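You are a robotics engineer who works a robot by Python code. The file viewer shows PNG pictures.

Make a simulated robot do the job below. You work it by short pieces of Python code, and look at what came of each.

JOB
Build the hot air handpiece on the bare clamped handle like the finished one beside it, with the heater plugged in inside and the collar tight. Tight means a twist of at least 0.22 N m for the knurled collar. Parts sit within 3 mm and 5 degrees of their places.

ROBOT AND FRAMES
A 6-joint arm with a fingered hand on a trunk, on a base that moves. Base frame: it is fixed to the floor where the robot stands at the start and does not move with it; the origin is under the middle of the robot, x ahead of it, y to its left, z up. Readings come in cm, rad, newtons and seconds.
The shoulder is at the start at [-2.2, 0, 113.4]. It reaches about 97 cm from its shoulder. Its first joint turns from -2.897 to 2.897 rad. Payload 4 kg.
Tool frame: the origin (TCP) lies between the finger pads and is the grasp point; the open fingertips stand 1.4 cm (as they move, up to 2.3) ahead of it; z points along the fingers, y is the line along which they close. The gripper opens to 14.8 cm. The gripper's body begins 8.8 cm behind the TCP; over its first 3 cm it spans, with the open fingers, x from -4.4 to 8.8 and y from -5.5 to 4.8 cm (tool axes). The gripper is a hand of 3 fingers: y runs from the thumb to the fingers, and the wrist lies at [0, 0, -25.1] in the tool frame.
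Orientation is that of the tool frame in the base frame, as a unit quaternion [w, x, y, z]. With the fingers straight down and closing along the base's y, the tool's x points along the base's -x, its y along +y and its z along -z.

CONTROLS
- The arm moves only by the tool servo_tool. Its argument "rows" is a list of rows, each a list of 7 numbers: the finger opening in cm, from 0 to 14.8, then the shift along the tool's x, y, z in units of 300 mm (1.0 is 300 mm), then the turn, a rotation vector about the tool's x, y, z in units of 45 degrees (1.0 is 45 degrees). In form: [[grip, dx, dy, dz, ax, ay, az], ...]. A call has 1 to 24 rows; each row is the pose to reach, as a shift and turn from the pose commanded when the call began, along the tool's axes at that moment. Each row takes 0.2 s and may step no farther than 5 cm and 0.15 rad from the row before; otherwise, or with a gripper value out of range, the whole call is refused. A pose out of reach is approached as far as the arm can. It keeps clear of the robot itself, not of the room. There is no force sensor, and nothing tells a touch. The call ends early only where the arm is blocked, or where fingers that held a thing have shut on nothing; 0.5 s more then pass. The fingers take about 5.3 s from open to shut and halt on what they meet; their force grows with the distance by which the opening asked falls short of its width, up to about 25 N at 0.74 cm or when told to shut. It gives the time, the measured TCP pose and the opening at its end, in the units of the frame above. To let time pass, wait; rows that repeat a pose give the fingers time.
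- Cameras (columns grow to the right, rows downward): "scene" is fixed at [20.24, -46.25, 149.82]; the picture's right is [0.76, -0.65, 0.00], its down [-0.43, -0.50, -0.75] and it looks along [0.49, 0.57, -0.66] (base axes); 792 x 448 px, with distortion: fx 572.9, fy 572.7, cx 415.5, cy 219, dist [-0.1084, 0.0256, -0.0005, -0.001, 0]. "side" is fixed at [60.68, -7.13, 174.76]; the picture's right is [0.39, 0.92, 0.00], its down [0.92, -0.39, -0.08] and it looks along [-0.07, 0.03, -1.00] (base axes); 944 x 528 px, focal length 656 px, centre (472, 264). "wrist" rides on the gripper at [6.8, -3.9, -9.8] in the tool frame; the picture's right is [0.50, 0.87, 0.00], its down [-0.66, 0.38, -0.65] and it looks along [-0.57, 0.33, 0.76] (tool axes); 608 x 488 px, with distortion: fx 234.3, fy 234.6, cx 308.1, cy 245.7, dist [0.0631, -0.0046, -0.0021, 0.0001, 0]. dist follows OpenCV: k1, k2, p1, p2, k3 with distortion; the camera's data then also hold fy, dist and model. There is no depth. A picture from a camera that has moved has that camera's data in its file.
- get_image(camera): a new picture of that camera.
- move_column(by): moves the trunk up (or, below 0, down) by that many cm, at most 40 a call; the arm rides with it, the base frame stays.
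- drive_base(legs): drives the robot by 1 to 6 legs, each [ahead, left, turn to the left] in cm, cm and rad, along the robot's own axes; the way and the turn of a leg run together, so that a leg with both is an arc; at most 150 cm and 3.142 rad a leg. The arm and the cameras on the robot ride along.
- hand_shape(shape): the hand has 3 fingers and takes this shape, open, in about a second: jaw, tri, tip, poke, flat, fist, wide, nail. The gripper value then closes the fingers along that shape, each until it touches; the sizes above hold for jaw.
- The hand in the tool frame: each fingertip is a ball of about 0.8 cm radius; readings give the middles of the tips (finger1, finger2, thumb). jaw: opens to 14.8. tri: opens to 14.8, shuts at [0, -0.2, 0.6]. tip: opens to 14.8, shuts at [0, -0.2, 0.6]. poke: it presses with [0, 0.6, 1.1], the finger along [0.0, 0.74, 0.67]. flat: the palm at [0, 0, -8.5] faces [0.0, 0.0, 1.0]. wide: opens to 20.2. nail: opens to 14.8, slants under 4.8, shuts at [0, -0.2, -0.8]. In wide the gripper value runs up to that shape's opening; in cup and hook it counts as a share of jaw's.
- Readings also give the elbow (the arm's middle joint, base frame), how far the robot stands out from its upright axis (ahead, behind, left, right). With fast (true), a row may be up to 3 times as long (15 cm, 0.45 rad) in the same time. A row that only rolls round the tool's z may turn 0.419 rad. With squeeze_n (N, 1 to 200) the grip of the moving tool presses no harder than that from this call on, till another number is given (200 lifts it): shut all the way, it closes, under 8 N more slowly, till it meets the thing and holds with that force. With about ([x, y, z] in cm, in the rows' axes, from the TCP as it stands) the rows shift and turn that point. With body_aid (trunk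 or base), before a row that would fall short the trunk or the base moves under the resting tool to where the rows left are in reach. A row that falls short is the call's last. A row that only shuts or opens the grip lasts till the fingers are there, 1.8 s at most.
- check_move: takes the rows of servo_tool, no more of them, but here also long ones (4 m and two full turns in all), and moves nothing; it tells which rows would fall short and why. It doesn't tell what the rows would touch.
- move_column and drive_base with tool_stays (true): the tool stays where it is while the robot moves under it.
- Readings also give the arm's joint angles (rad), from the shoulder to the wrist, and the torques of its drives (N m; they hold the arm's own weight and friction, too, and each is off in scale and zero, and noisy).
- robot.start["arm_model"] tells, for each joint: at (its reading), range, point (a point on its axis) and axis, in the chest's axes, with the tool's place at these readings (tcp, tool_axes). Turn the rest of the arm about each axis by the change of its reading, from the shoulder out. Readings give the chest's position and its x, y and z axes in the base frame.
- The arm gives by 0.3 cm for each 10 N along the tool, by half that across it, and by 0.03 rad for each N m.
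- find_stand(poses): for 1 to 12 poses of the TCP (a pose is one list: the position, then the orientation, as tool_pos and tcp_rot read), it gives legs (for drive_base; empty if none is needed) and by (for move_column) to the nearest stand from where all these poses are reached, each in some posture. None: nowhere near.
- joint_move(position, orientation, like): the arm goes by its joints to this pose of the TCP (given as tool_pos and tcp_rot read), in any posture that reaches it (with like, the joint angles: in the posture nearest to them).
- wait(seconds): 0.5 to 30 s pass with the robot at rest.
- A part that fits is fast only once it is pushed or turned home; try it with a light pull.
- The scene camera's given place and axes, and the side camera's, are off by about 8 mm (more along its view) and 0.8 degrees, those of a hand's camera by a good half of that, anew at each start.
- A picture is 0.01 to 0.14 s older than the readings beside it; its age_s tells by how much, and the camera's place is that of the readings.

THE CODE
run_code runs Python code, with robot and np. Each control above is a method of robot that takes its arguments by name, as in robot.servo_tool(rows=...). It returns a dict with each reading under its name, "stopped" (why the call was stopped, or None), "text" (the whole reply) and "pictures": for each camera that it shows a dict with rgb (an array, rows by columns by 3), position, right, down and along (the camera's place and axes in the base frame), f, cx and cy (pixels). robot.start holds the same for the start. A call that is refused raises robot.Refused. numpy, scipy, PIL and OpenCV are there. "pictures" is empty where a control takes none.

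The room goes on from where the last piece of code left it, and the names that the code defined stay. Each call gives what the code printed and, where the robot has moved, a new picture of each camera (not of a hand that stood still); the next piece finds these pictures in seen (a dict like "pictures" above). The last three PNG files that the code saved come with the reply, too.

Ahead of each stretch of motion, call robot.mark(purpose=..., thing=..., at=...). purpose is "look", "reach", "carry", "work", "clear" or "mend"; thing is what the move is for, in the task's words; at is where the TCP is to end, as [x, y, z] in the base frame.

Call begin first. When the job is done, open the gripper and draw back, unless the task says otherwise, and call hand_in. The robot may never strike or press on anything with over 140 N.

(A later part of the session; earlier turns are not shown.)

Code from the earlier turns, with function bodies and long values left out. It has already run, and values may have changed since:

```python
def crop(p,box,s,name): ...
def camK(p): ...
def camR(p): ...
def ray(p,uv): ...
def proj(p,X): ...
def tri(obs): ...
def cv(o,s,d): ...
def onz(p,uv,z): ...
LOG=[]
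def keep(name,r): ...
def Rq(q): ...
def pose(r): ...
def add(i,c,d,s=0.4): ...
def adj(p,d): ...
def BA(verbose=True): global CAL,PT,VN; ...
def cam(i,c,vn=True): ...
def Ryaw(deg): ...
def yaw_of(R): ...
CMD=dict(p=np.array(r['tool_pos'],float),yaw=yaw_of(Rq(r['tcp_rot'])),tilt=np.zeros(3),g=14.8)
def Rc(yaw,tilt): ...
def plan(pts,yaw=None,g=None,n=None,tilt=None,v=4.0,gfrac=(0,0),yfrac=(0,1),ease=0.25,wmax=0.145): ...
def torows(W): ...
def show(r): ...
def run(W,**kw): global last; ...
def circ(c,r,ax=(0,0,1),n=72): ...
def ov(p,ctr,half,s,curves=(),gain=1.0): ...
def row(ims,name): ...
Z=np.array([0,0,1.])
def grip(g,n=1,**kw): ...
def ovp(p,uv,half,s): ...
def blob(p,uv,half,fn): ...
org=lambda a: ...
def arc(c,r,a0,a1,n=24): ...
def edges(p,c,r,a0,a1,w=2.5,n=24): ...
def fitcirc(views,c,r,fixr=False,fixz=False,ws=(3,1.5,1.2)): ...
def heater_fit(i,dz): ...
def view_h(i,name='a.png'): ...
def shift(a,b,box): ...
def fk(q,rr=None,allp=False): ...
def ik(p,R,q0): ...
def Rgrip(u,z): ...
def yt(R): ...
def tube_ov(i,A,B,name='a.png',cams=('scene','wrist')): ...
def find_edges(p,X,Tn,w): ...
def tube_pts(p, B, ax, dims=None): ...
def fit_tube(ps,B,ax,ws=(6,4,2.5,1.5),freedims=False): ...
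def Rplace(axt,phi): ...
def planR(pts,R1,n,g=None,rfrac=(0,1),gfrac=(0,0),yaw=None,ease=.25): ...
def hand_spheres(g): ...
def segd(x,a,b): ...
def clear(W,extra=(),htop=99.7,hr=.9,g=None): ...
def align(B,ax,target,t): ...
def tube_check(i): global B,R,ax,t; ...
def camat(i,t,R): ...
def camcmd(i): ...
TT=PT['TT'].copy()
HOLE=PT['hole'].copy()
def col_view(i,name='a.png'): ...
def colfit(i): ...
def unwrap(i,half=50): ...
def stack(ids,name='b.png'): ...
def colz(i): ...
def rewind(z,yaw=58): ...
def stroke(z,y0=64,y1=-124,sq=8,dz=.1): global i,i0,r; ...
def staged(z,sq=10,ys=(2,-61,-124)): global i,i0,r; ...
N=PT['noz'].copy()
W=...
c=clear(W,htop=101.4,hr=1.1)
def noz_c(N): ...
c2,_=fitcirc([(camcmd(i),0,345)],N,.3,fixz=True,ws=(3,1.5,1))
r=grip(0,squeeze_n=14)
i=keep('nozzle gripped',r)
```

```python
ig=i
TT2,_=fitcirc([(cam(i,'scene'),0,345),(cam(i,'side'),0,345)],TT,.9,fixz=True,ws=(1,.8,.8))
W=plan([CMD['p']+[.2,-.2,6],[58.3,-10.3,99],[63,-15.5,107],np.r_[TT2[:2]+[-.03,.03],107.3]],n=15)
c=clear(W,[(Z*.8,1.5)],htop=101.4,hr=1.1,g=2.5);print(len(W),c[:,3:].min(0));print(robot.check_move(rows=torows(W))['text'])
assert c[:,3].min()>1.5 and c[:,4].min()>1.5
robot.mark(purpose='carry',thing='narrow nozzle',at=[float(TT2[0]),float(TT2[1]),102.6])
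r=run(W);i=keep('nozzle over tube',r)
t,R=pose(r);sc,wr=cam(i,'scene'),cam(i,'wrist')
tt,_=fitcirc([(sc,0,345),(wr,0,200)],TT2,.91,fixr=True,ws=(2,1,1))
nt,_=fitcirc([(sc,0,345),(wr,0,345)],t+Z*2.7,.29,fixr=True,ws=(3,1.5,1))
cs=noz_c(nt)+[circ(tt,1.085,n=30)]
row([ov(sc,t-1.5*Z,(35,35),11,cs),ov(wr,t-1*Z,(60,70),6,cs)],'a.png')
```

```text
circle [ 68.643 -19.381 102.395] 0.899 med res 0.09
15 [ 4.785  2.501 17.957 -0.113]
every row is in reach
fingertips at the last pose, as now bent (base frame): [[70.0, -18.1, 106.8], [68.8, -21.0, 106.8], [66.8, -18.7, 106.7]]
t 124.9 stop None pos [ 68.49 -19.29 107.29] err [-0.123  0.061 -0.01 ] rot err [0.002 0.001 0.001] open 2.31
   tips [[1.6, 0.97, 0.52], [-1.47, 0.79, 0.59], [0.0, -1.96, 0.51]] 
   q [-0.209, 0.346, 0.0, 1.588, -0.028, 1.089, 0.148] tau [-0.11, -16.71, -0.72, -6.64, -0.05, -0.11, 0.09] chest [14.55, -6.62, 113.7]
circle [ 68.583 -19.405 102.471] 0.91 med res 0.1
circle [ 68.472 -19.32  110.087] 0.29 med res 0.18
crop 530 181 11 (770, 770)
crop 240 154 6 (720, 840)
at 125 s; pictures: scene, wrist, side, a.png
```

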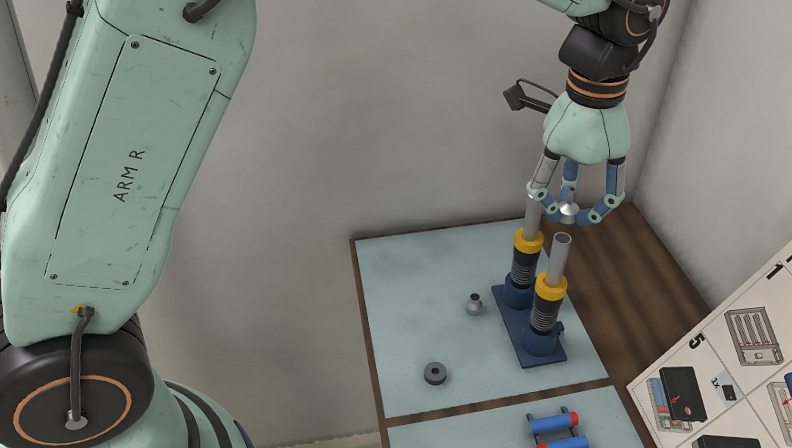

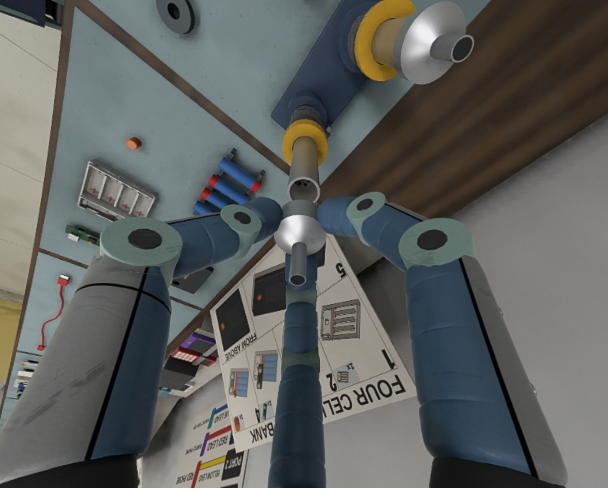

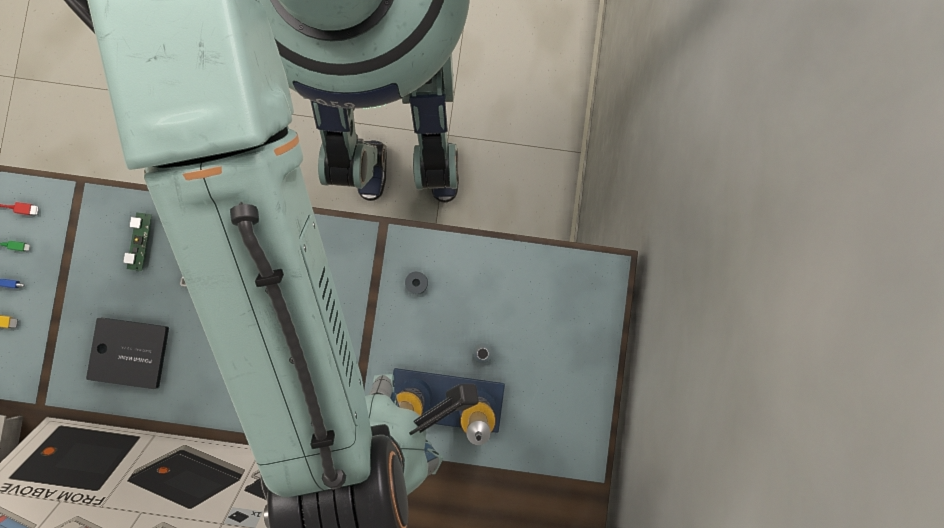

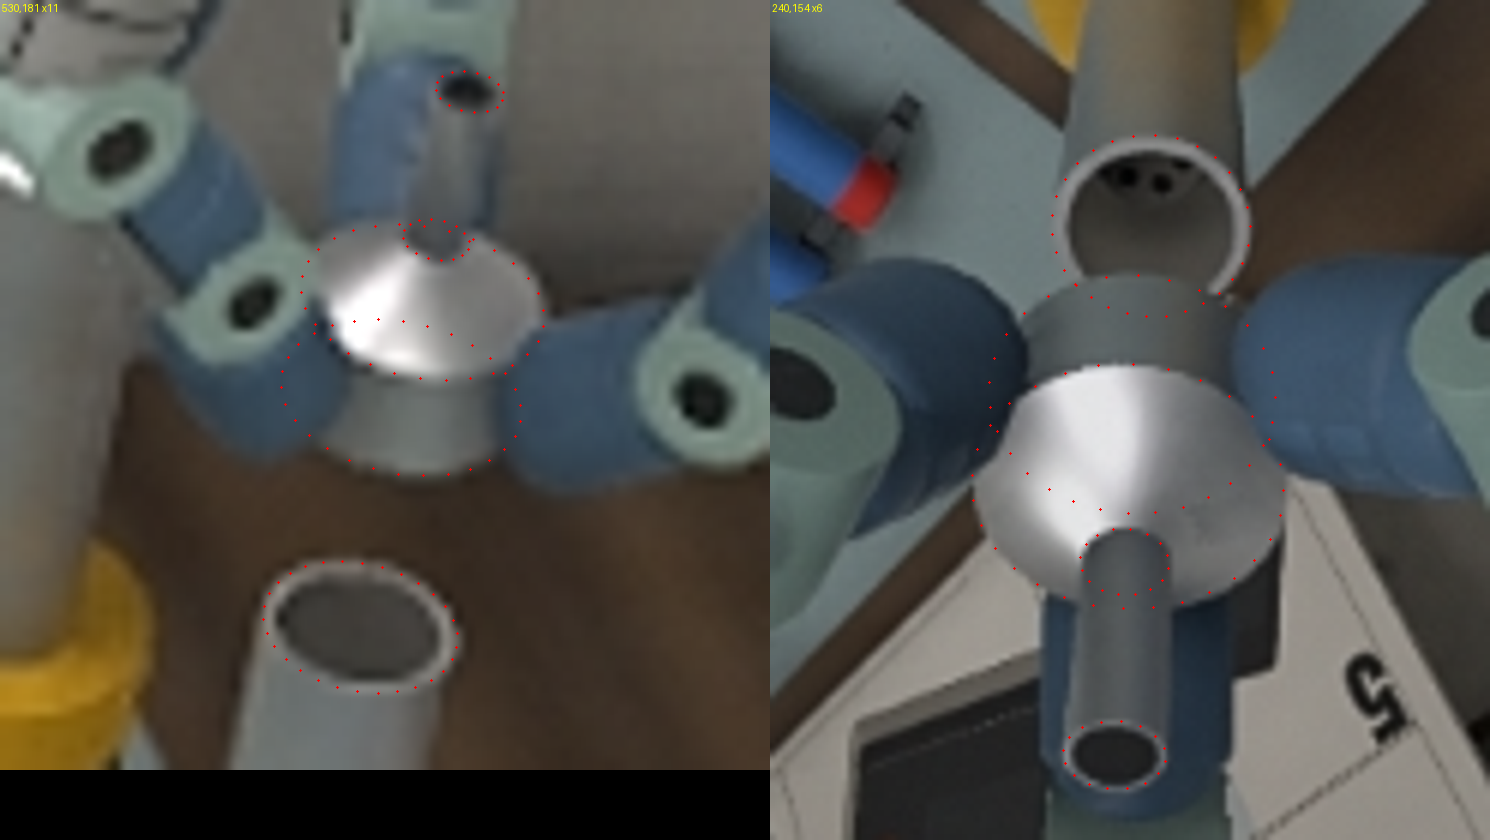

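```python
ns,_=fitcirc([(sc,170,250),(sc,-50,-5),(wr,65,135),(wr,190,255),(wr,305,370)],nt-2.85*Z,1.3,fixr=True,ws=(2,1.2,1))
d=(tt-ns)[:2];print(d)
assert np.linalg.norm(d)<.2
r=run(plan([CMD['p']+np.r_[d,-3.15]],n=5));i=keep('nozzle at rim',r)
def noz_view(i):
    global nt,ns
    t,R=pose(LOG[i]['r']);sc,wr=cam(i,'scene'),cam(i,'wrist')
    nt,_=fitcirc([(sc,0,345),(wr,0,345)],t+Z*2.78,.29,fixr=True,ws=(2.5,1.5,1))
    cs=noz_c(np.r_[TT2[:2],nt[2]])+[circ(np.r_[HOLE[:2],94.62],2.08,n=40),circ(np.r_[TT2[:2],99],1.085,n=30)]
    row([ov(sc,t-1.5*Z,(35,35),11,cs),ov(wr,t-1.5*Z,(60,80),6,cs)],'a.png')
noz_view(i)
```

```text
circle [ 68.498 -19.308 107.279] 1.3 med res 0.1
[ 0.085 -0.097]
t 126.2 stop None pos [ 68.61 -19.41 104.19] err [-0.088  0.038  0.04 ] rot err [0.002 0.001 0.001] open 2.31
   tips [[1.6, 0.97, 0.52], [-1.47, 0.79, 0.59], [0.0, -1.96, 0.51]] 
   q [-0.208, 0.382, 0.0, 1.627, -0.028, 1.014, 0.148] tau [-0.11, -17.64, -0.46, -6.31, 0.01, -0.1, 0.01] chest [14.55, -6.62, 113.69]
circle [ 68.731 -19.411 106.835] 0.29 med res 0.26
crop 527 201 11 (770, 770)
crop 237 141 6 (720, 960)
at 126 s; pictures: scene, wrist, side, a.png
```

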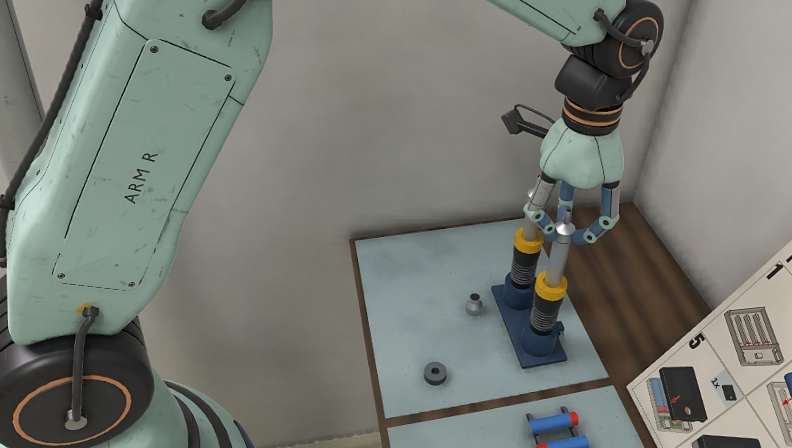

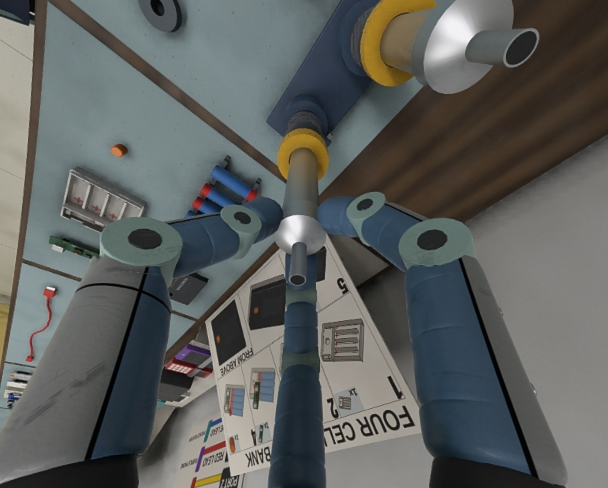

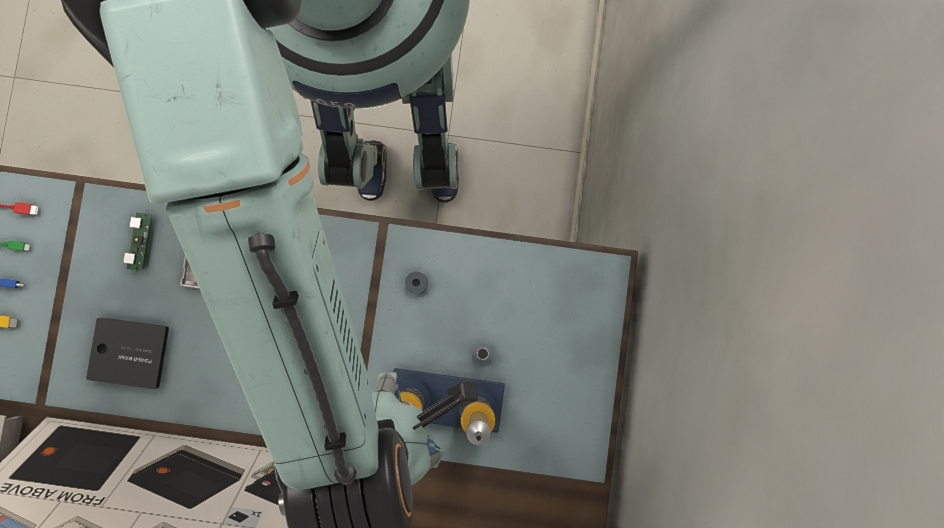

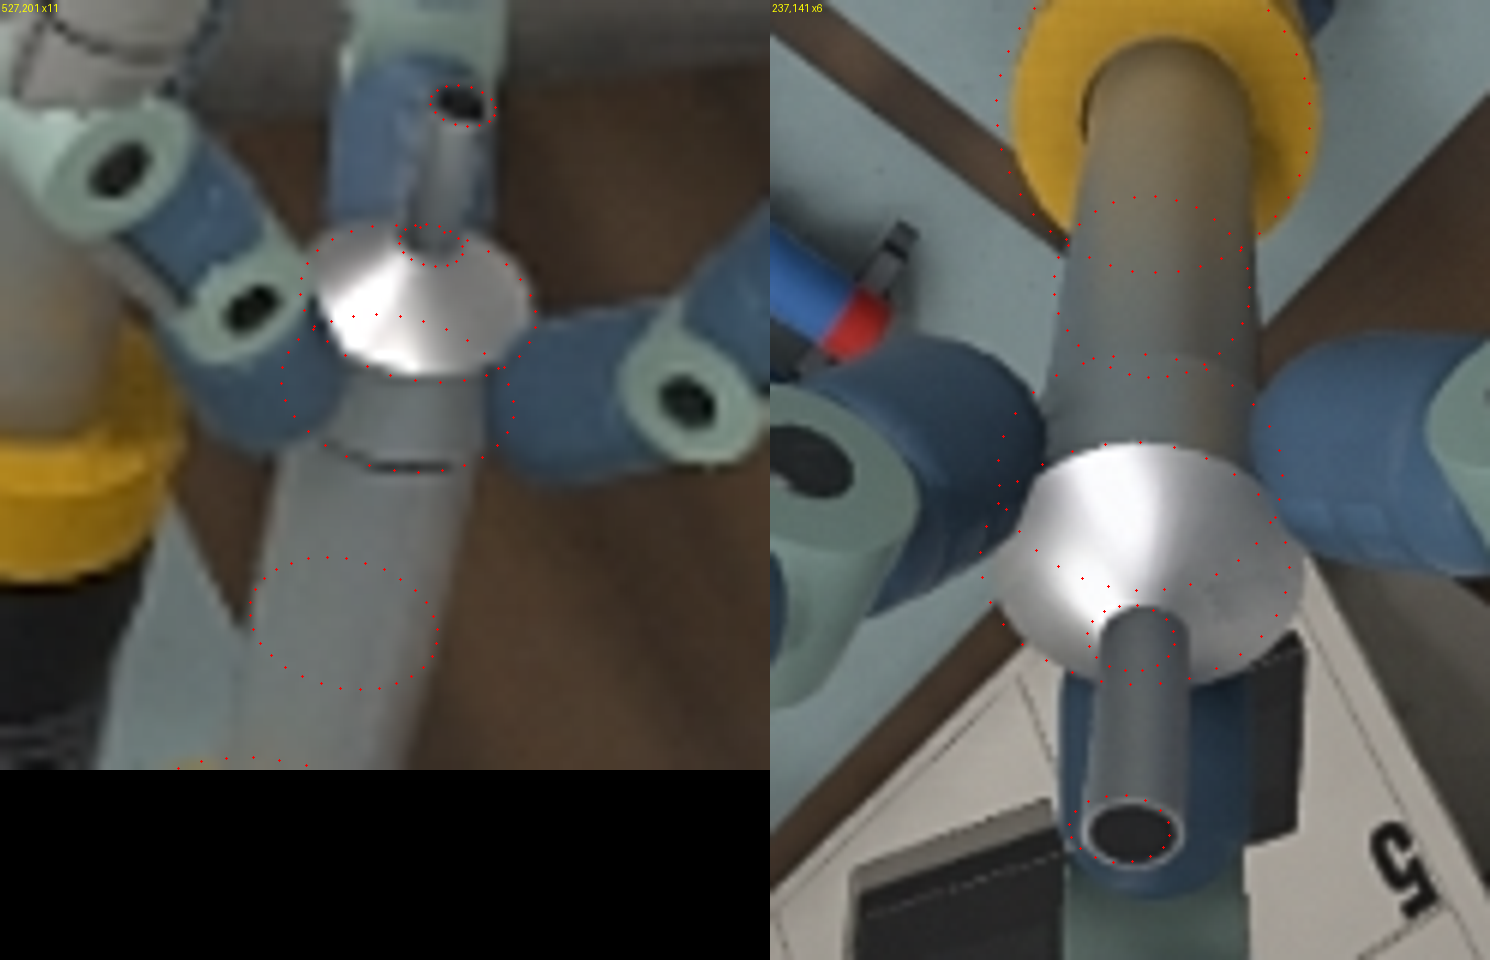

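```python
robot.mark(purpose='work',thing='narrow nozzle',at=[float(CMD['p'][0]),float(CMD['p'][1]),102.5])
r=run(plan([np.r_[CMD['p'][:2],103.3]],n=4))
if abs(r['tool_pos'][2]-103.3)<.22 and r['joint torques'][1]<-15.5:
    r=run(plan([np.r_[CMD['p'][:2],102.3]],n=4))
i=keep('nozzle on',r);noz_view(i)
```

```text
t 127.5 stop None pos [ 68.62 -19.43 103.39] err [-0.078  0.018  0.09 ] rot err [0.002 0.001 0.001] open 2.38
   tips [[1.6, 0.97, 0.52], [-1.5, 0.77, 0.41], [0.0, -1.96, 0.51]] 
   q [-0.206, 0.391, 0.0, 1.637, -0.028, 0.993, 0.148] tau [-0.28, -16.04, -0.42, -5.32, 0.04, -0.04, 0.02] chest [14.55, -6.62, 113.7]
t 128.7 stop None pos [ 68.49 -19.44 102.59] err [-0.208  0.008  0.29 ] rot err [0.002 0.001 0.001] open 2.34
   tips [[1.6, 0.97, 0.52], [-1.5, 0.77, 0.41], [-0.08, -1.85, 0.49]] 
   q [-0.204, 0.4, 0.0, 1.648, -0.03, 0.972, 0.148] tau [-0.11, -13.31, -0.4, -4.03, 0.06, -0.08, 0.03] chest [14.53, -6.62, 113.7]
circle [ 68.578 -19.459 105.423] 0.29 med res 0.2
crop 525 211 11 (770, 770)
crop 238 140 6 (720, 960)
at 129 s; pictures: scene, wrist, side, a.png
```

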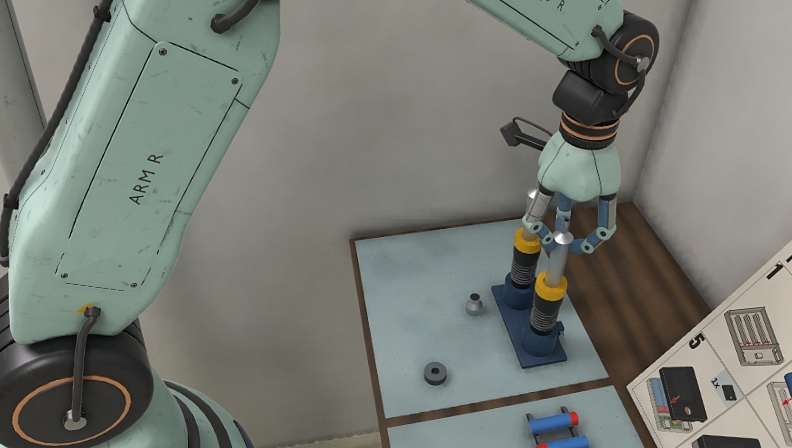

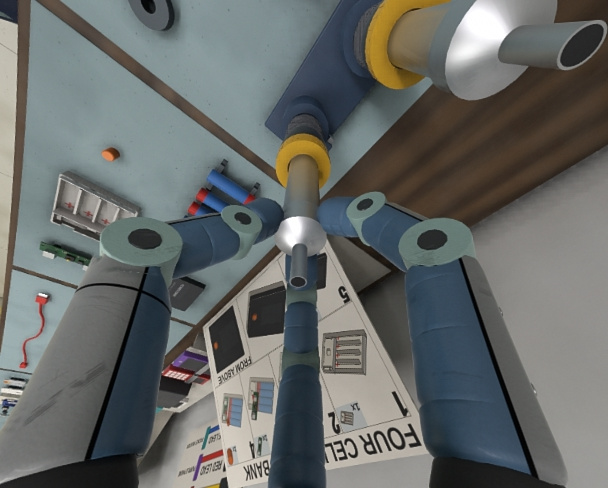

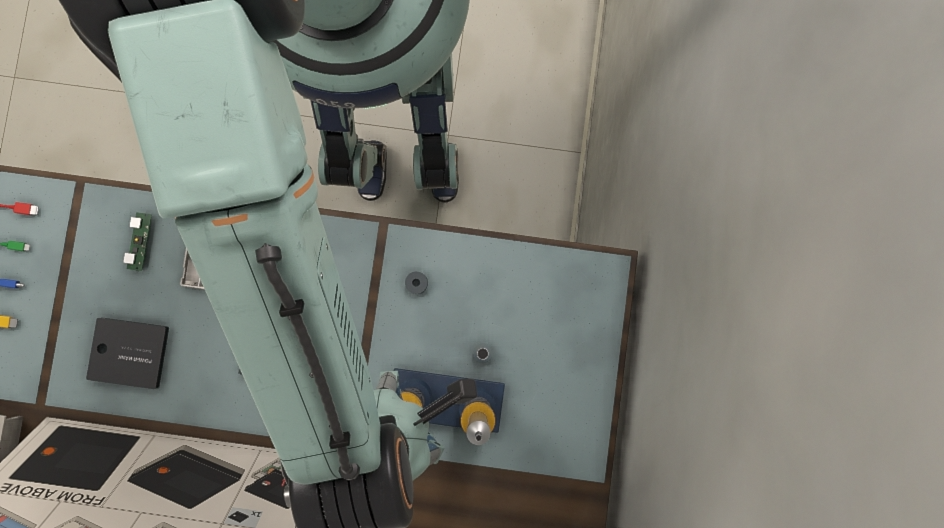

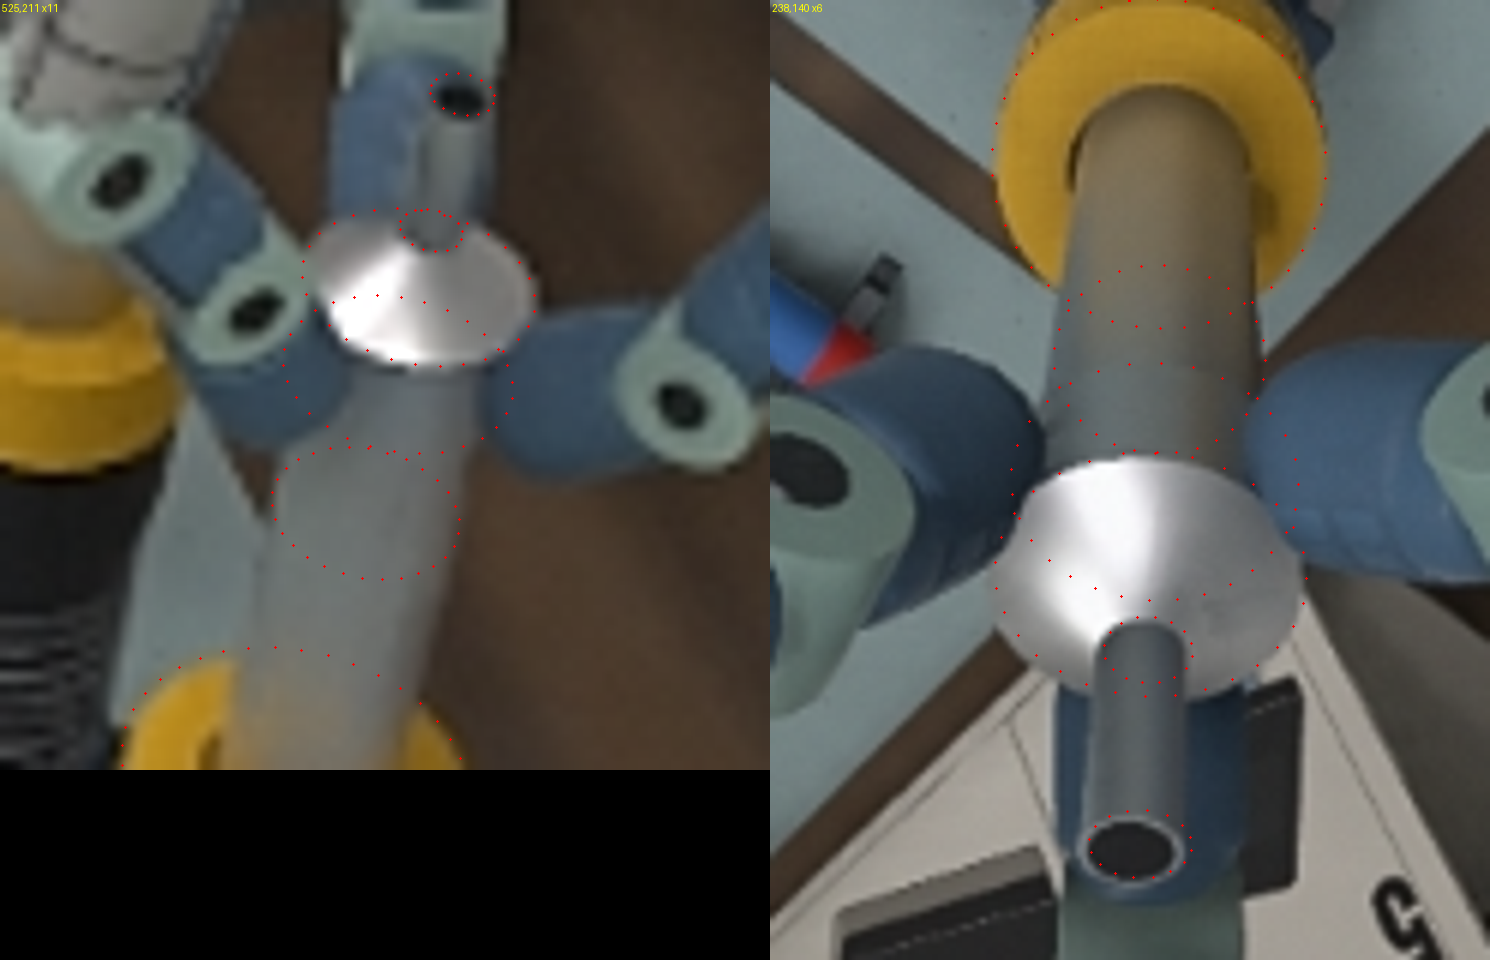

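```python
i0=i
r=run(plan([np.r_[CMD['p'][:2],101.7]],n=4),squeeze_n=24);i=keep('nozzle pressed',r);noz_view(i)
print(shift(LOG[i0]['pics']['scene'],LOG[i]['pics']['scene'],(556,233,573,247)),shift(LOG[i0]['pics']['scene'],LOG[i]['pics']['scene'],(562,216,572,224)))
```

```text
t 129.8 stop None pos [ 68.56 -19.47 102.22] err [-0.138 -0.022  0.52 ] rot err [ 0.001 -0.002  0.001] open 2.46
   tips [[1.49, 0.91, 0.55], [-1.5, 0.77, 0.41], [-0.05, -1.8, 0.41]] 
   q [-0.206, 0.407, 0.0, 1.649, -0.03, 0.963, 0.15] tau [-1.72, -9.71, -0.65, -2.26, 0.33, -0.13, 0.05] chest [14.42, -6.6, 113.75]
circle [ 68.636 -19.463 105.14 ] 0.29 med res 0.28
crop 525 213 11 (770, 770)
crop 237 141 6 (720, 960)
(array([-0.12 ,  1.166]), 0.992) (array([-0.409,  1.264]), 0.97)
at 130 s; pictures: scene, wrist, side, a.png
```

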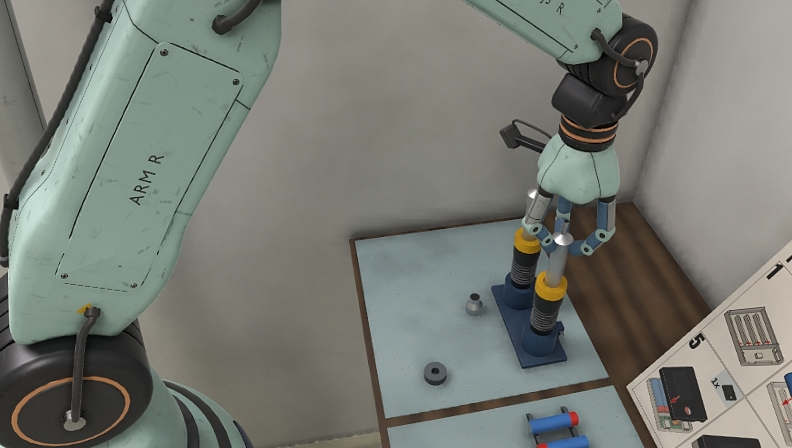

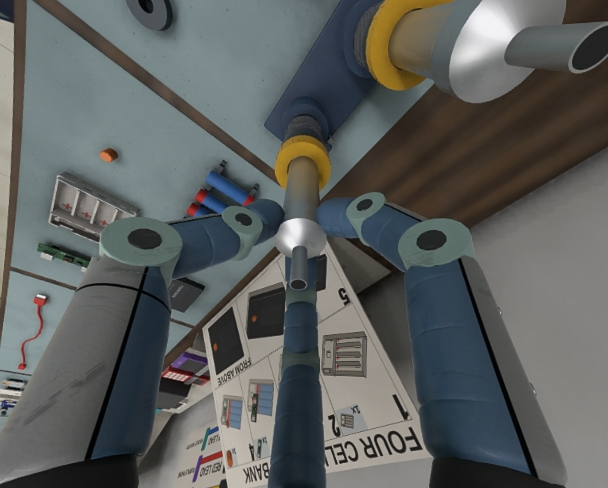

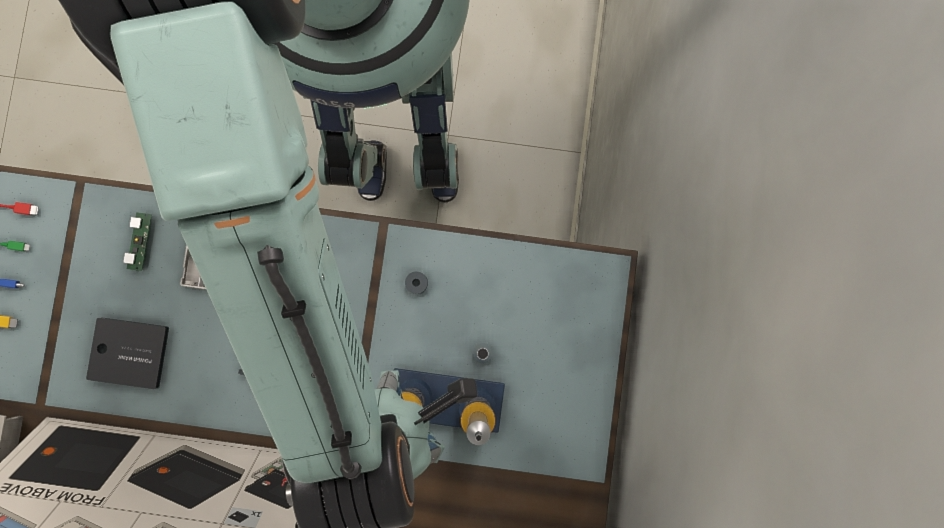

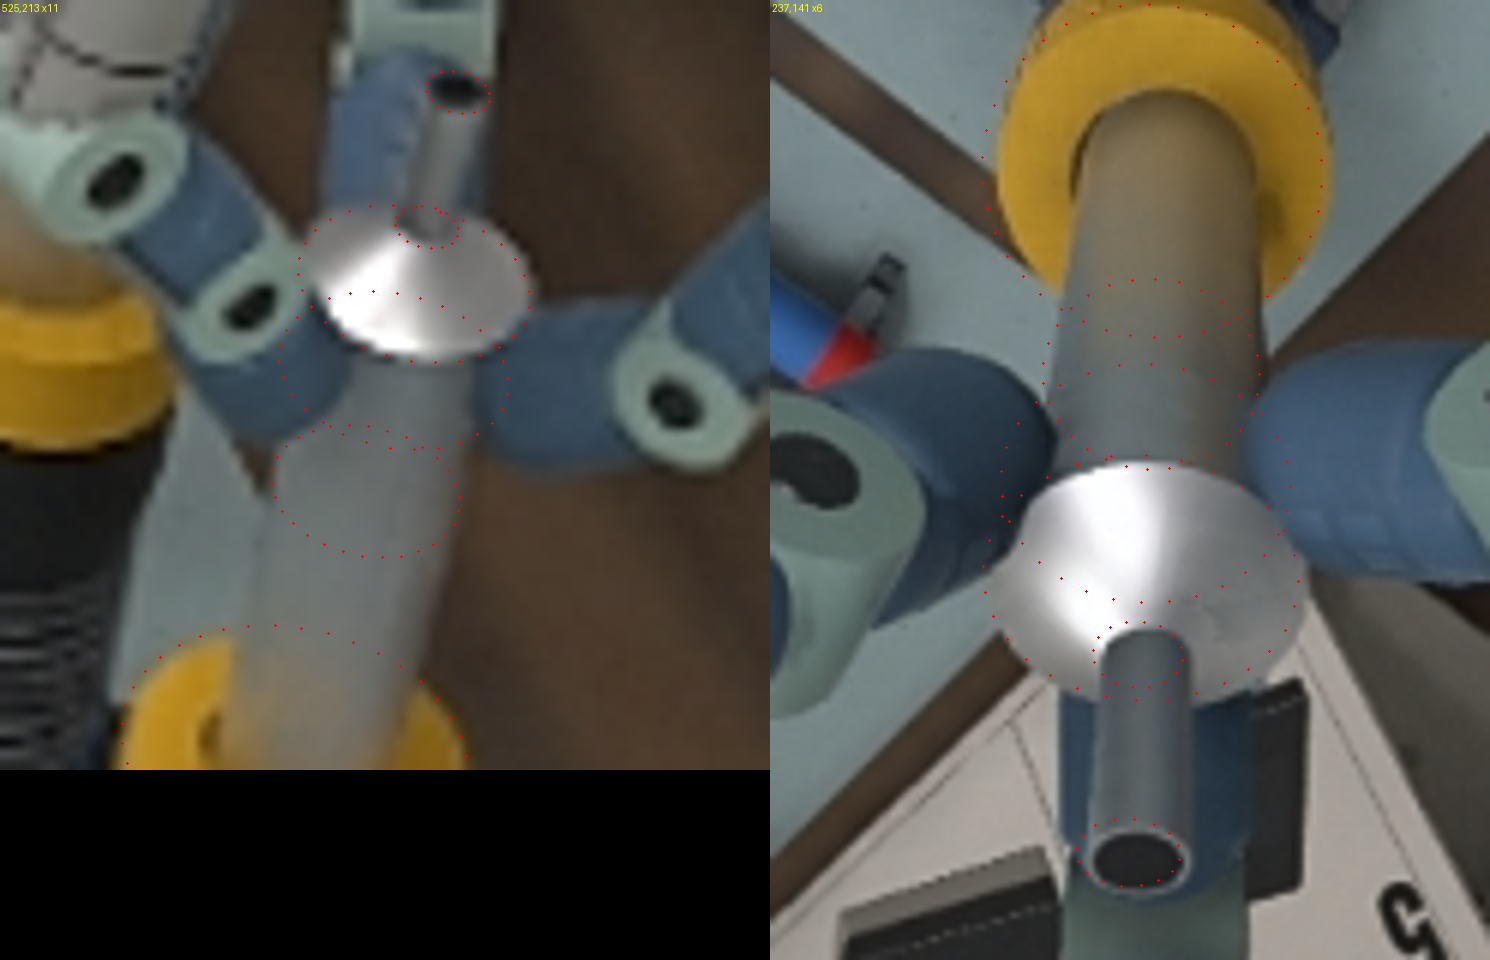

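```python
i0=i
def nsh(): print('shift',shift(LOG[i0]['pics']['scene'],LOG[i]['pics']['scene'],(556,233,573,247)),shift(LOG[i0]['pics']['scene'],LOG[i]['pics']['scene'],(562,217,572,225)))
r=run(plan([[68.68,-19.46,101.45]],n=2));i=keep('nozzle pressed2',r);nsh()
r=run(plan([[68.68,-19.46,102.55]],n=4));i=keep('nozzle pull',r);nsh();noz_view(i)
```

```text
t 130.2 stop None pos [ 68.55 -19.48 102.2 ] err [-0.13 -0.02  0.75] rot err [ 0.001 -0.004 -0.001] open 2.46
   tips [[1.49, 0.91, 0.55], [-1.5, 0.77, 0.41], [-0.05, -1.8, 0.41]] 
   q [-0.206, 0.405, 0.0, 1.651, -0.03, 0.962, 0.148] tau [-0.27, -7.48, -0.3, -0.71, 0.18, -0.12, 0.04] chest [14.43, -6.58, 113.75]
shift (array([0.047, 0.025]), 0.996) (array([-0.059,  0.02 ]), 0.991)
t 131.5 stop None pos [ 68.52 -19.51 102.43] err [-0.16 -0.05 -0.12] rot err [0.    0.003 0.001] open 2.41
   tips [[1.49, 0.91, 0.55], [-1.5, 0.77, 0.41], [-0.06, -1.78, 0.51]] 
   q [-0.206, 0.401, 0.0, 1.649, -0.03, 0.972, 0.148] tau [-0.03, -19.28, -0.83, -7.47, 0.06, -0.07, 0.06] chest [14.56, -6.58, 113.82]
shift (array([ 0.103, -0.019]), 0.993) (array([ 0.178, -0.265]), 0.973)
circle [ 68.711 -19.43  105.211] 0.29 med res 0.28
crop 525 212 11 (770, 770)
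crop 236 141 6 (720, 960)
at 131 s; pictures: scene, wrist, side, a.png
```

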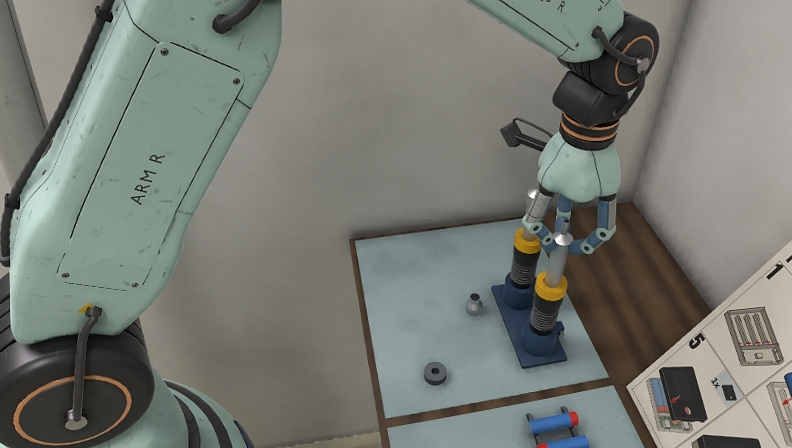

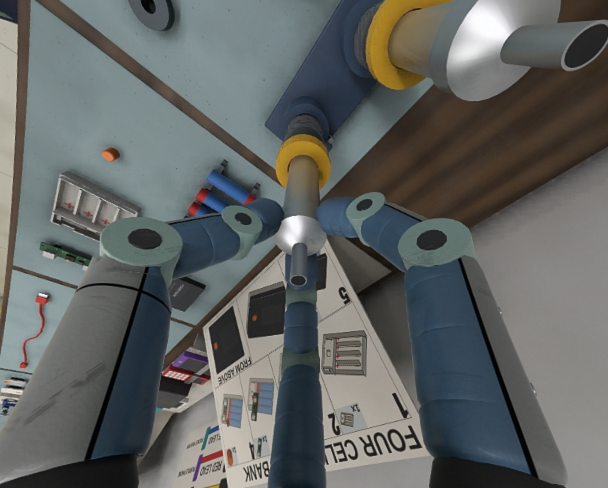

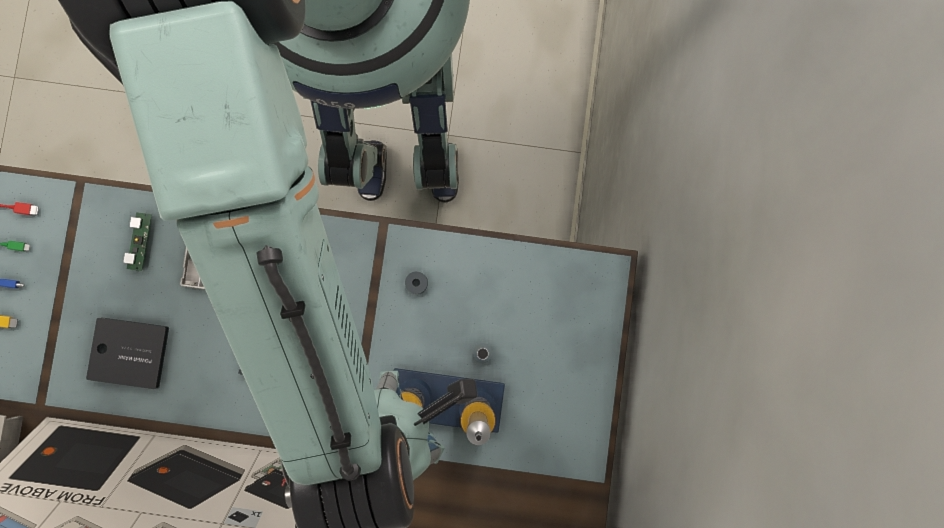

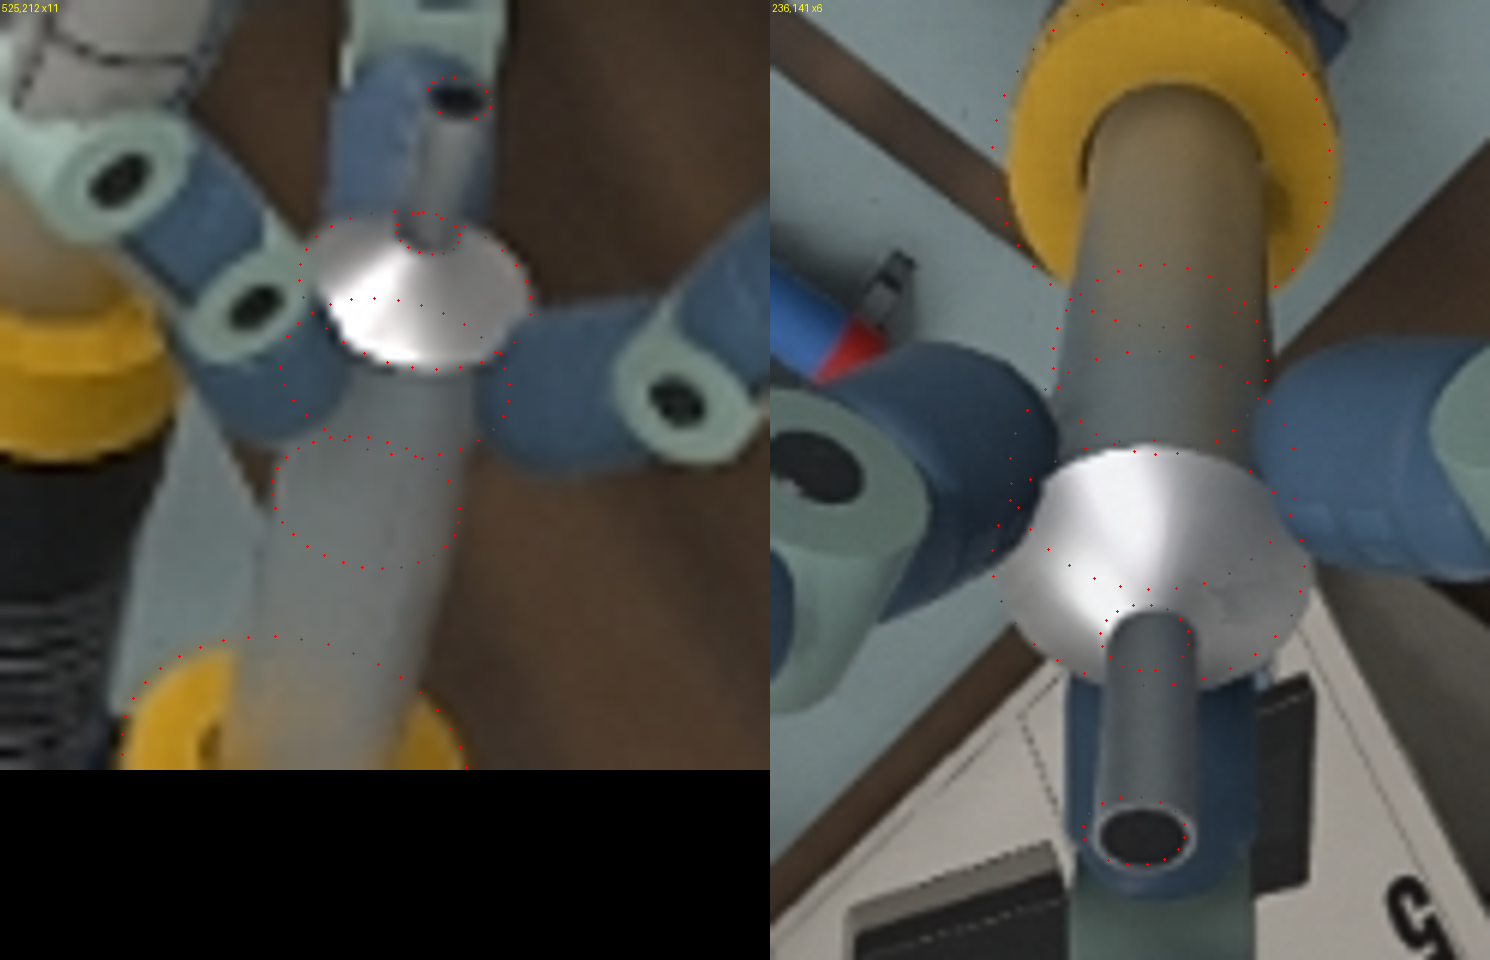

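```python
robot.mark(purpose='clear',thing='hot air handpiece',at=[52,-8,114])
r=grip(4.2)
W=plan([[68.66,-19.44,106],[67.6,-18.7,110],[61,-14,113.3],[52,-8,114]],g=10,n=13,gfrac=(.2,.95))
c=clear(W,htop=104.9,hr=.35);print(c[:,3:].min(0),c[2:,4].min())
assert c[:,3].min()>1 and c[2:,4].min()>1
r=run(W);i=keep('final',r)
sc,sd=cam(i,'scene'),cam(i,'side')
a_,_=fitcirc([(sc,0,345),(sd,0,345)],[68.66,-19.42,105.2],.27,fixr=True,ws=(1,.8,.8))
b_,_=fitcirc([(sc,0,345),(sd,0,345)],PT['mtip'],.27,fixr=True,ws=(1,.8,.8))
print('collar',colz(i))
for nm,bx in dict(wide=(462,290,486,318),model=(512,226,546,256),stand=(423,376,448,388)).items(): print(nm,shift(LOG[5]['pics']['scene'] if nm=='stand' else LOG[0]['pics']['scene'],LOG[i]['pics']['scene'],bx))
crop(sc,(480,165,600,375),5,'a.png');crop(sd,(370,250,630,460),4,'b.png')
```

```text
t 132.8 stop None pos [ 68.62 -19.45 102.61] err [-0.06  0.01  0.06] rot err [0.    0.    0.001] open 4.25
   tips [[2.53, 1.53, 0.67], [-2.53, 1.46, 0.56], [-0.04, -2.83, 0.54]] 
   q [-0.204, 0.4, 0.0, 1.648, -0.03, 0.974, 0.148] tau [-0.29, -17.28, -0.43, -6.45, 0.0, -0.06, 0.04] chest [14.53, -6.57, 113.83]
[ 2.793  1.31  21.143 21.355] 1.6401944288440695
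t 135.8 stop None pos [ 51.9   -8.05 113.88] err [-0.1  -0.05 -0.12] rot err [0.    0.    0.001] open 9.76
   tips [[4.97, 2.9, 0.58], [-5.0, 2.85, 0.62], [-0.01, -5.82, 0.65]] 
   q [-0.457, -0.161, 0.0, 2.077, -0.059, 1.114, 0.408] tau [0.28, -8.0, -0.51, -6.68, 0.14, 0.03, 0.0] chest [14.54, -6.57, 113.83]
circle [ 68.64  -19.38  105.155] 0.27 med res 0.11
circle [ 73.177 -11.575 105.223] 0.27 med res 0.1
collar 93.072
wide (array([ 0.022, -0.016]), 0.999)
model (array([0.108, 0.053]), 0.99)
stand (array([-0.089, -0.001]), 0.995)
at 136 s; pictures: scene, wrist, side, a.png, b.png
```

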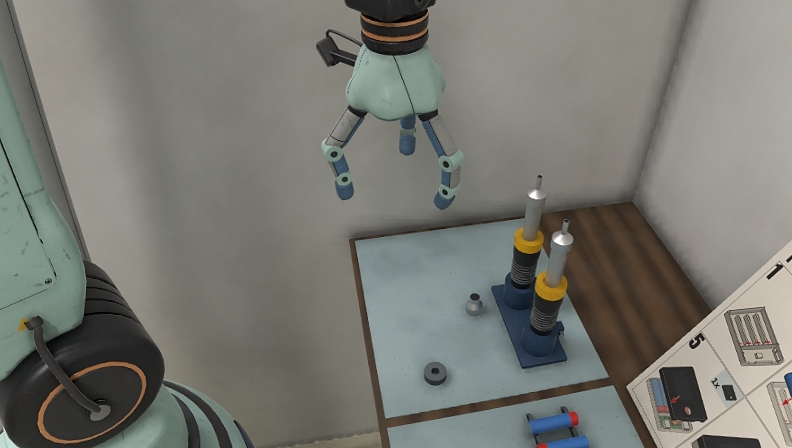

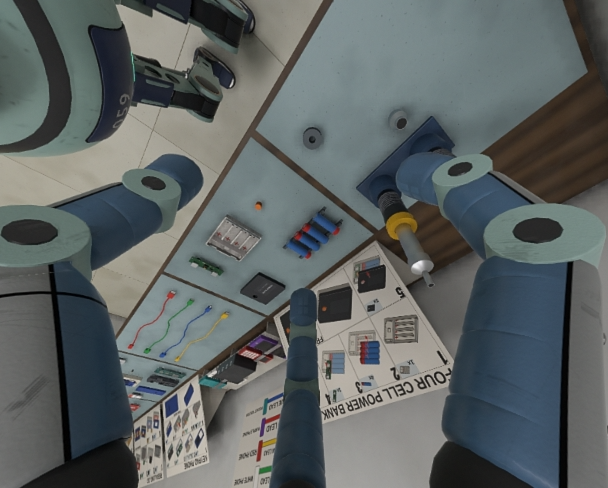

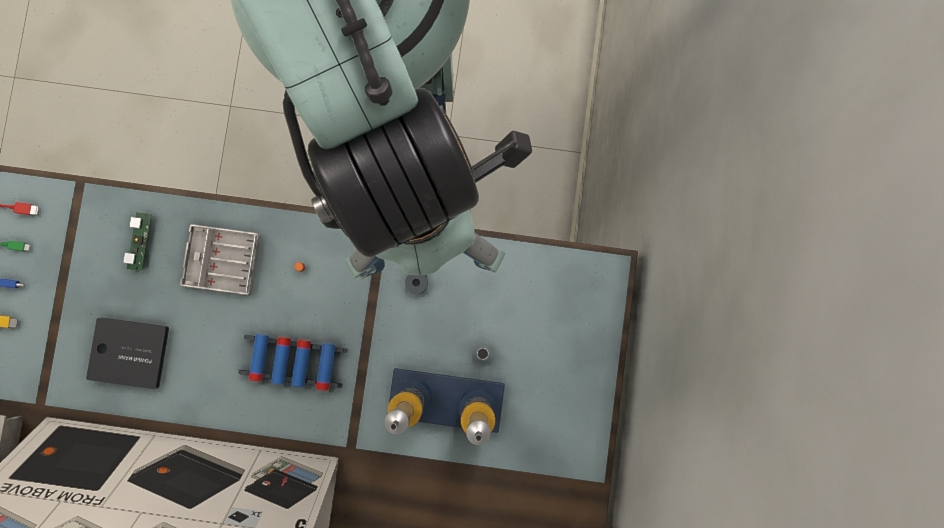

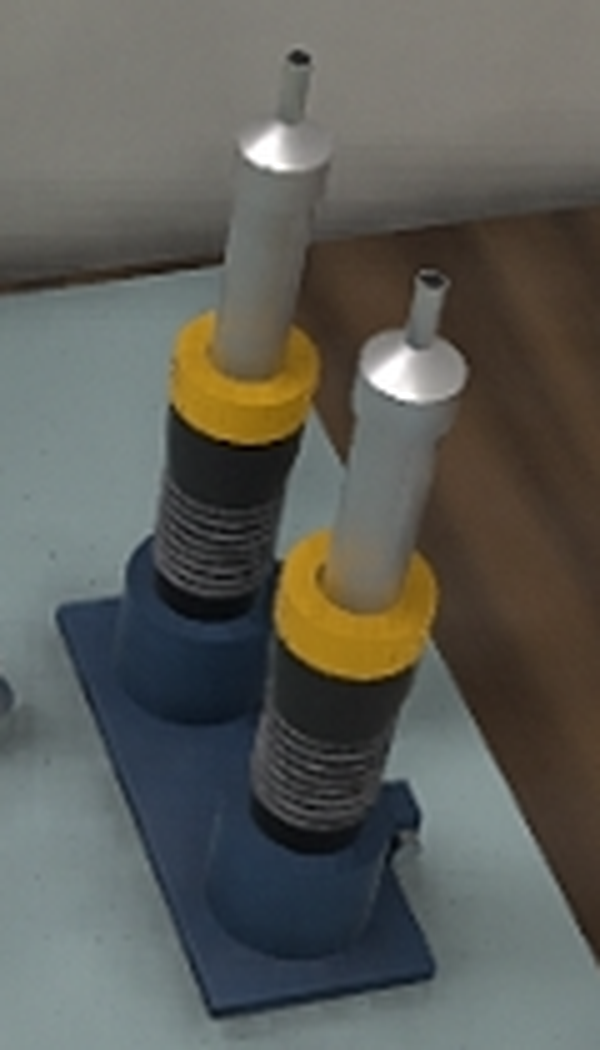

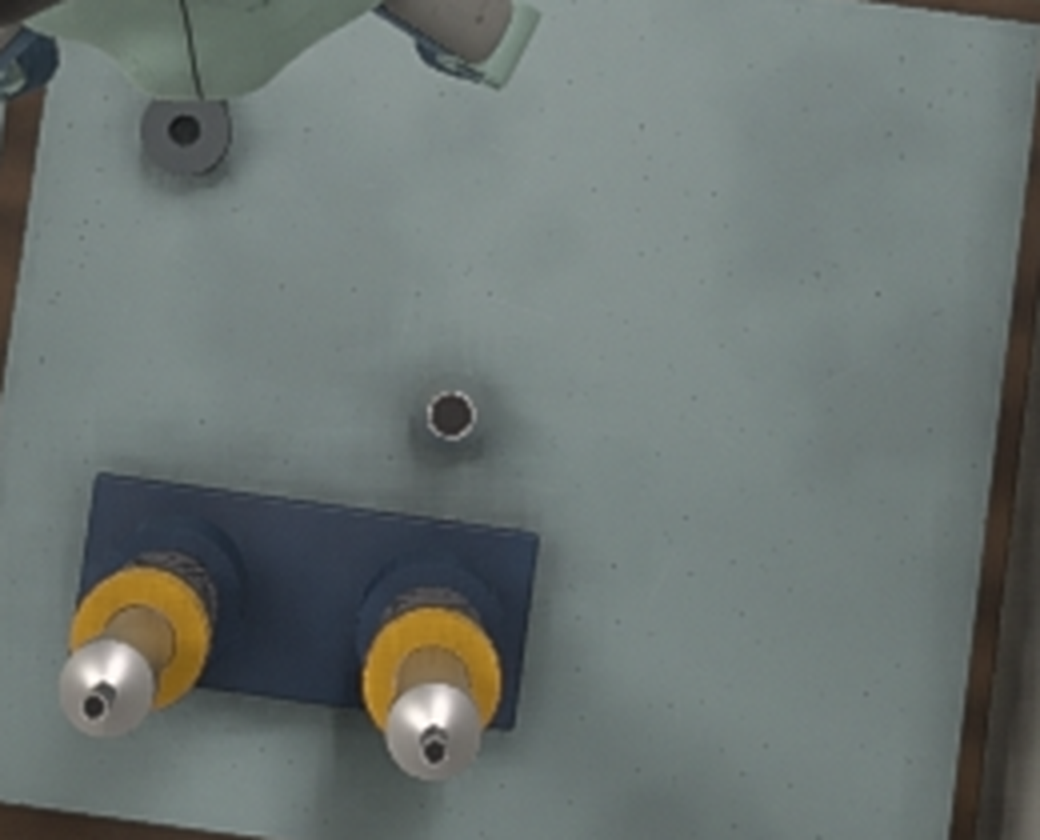

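Request:
hand_in()

```text
Handed in.
```

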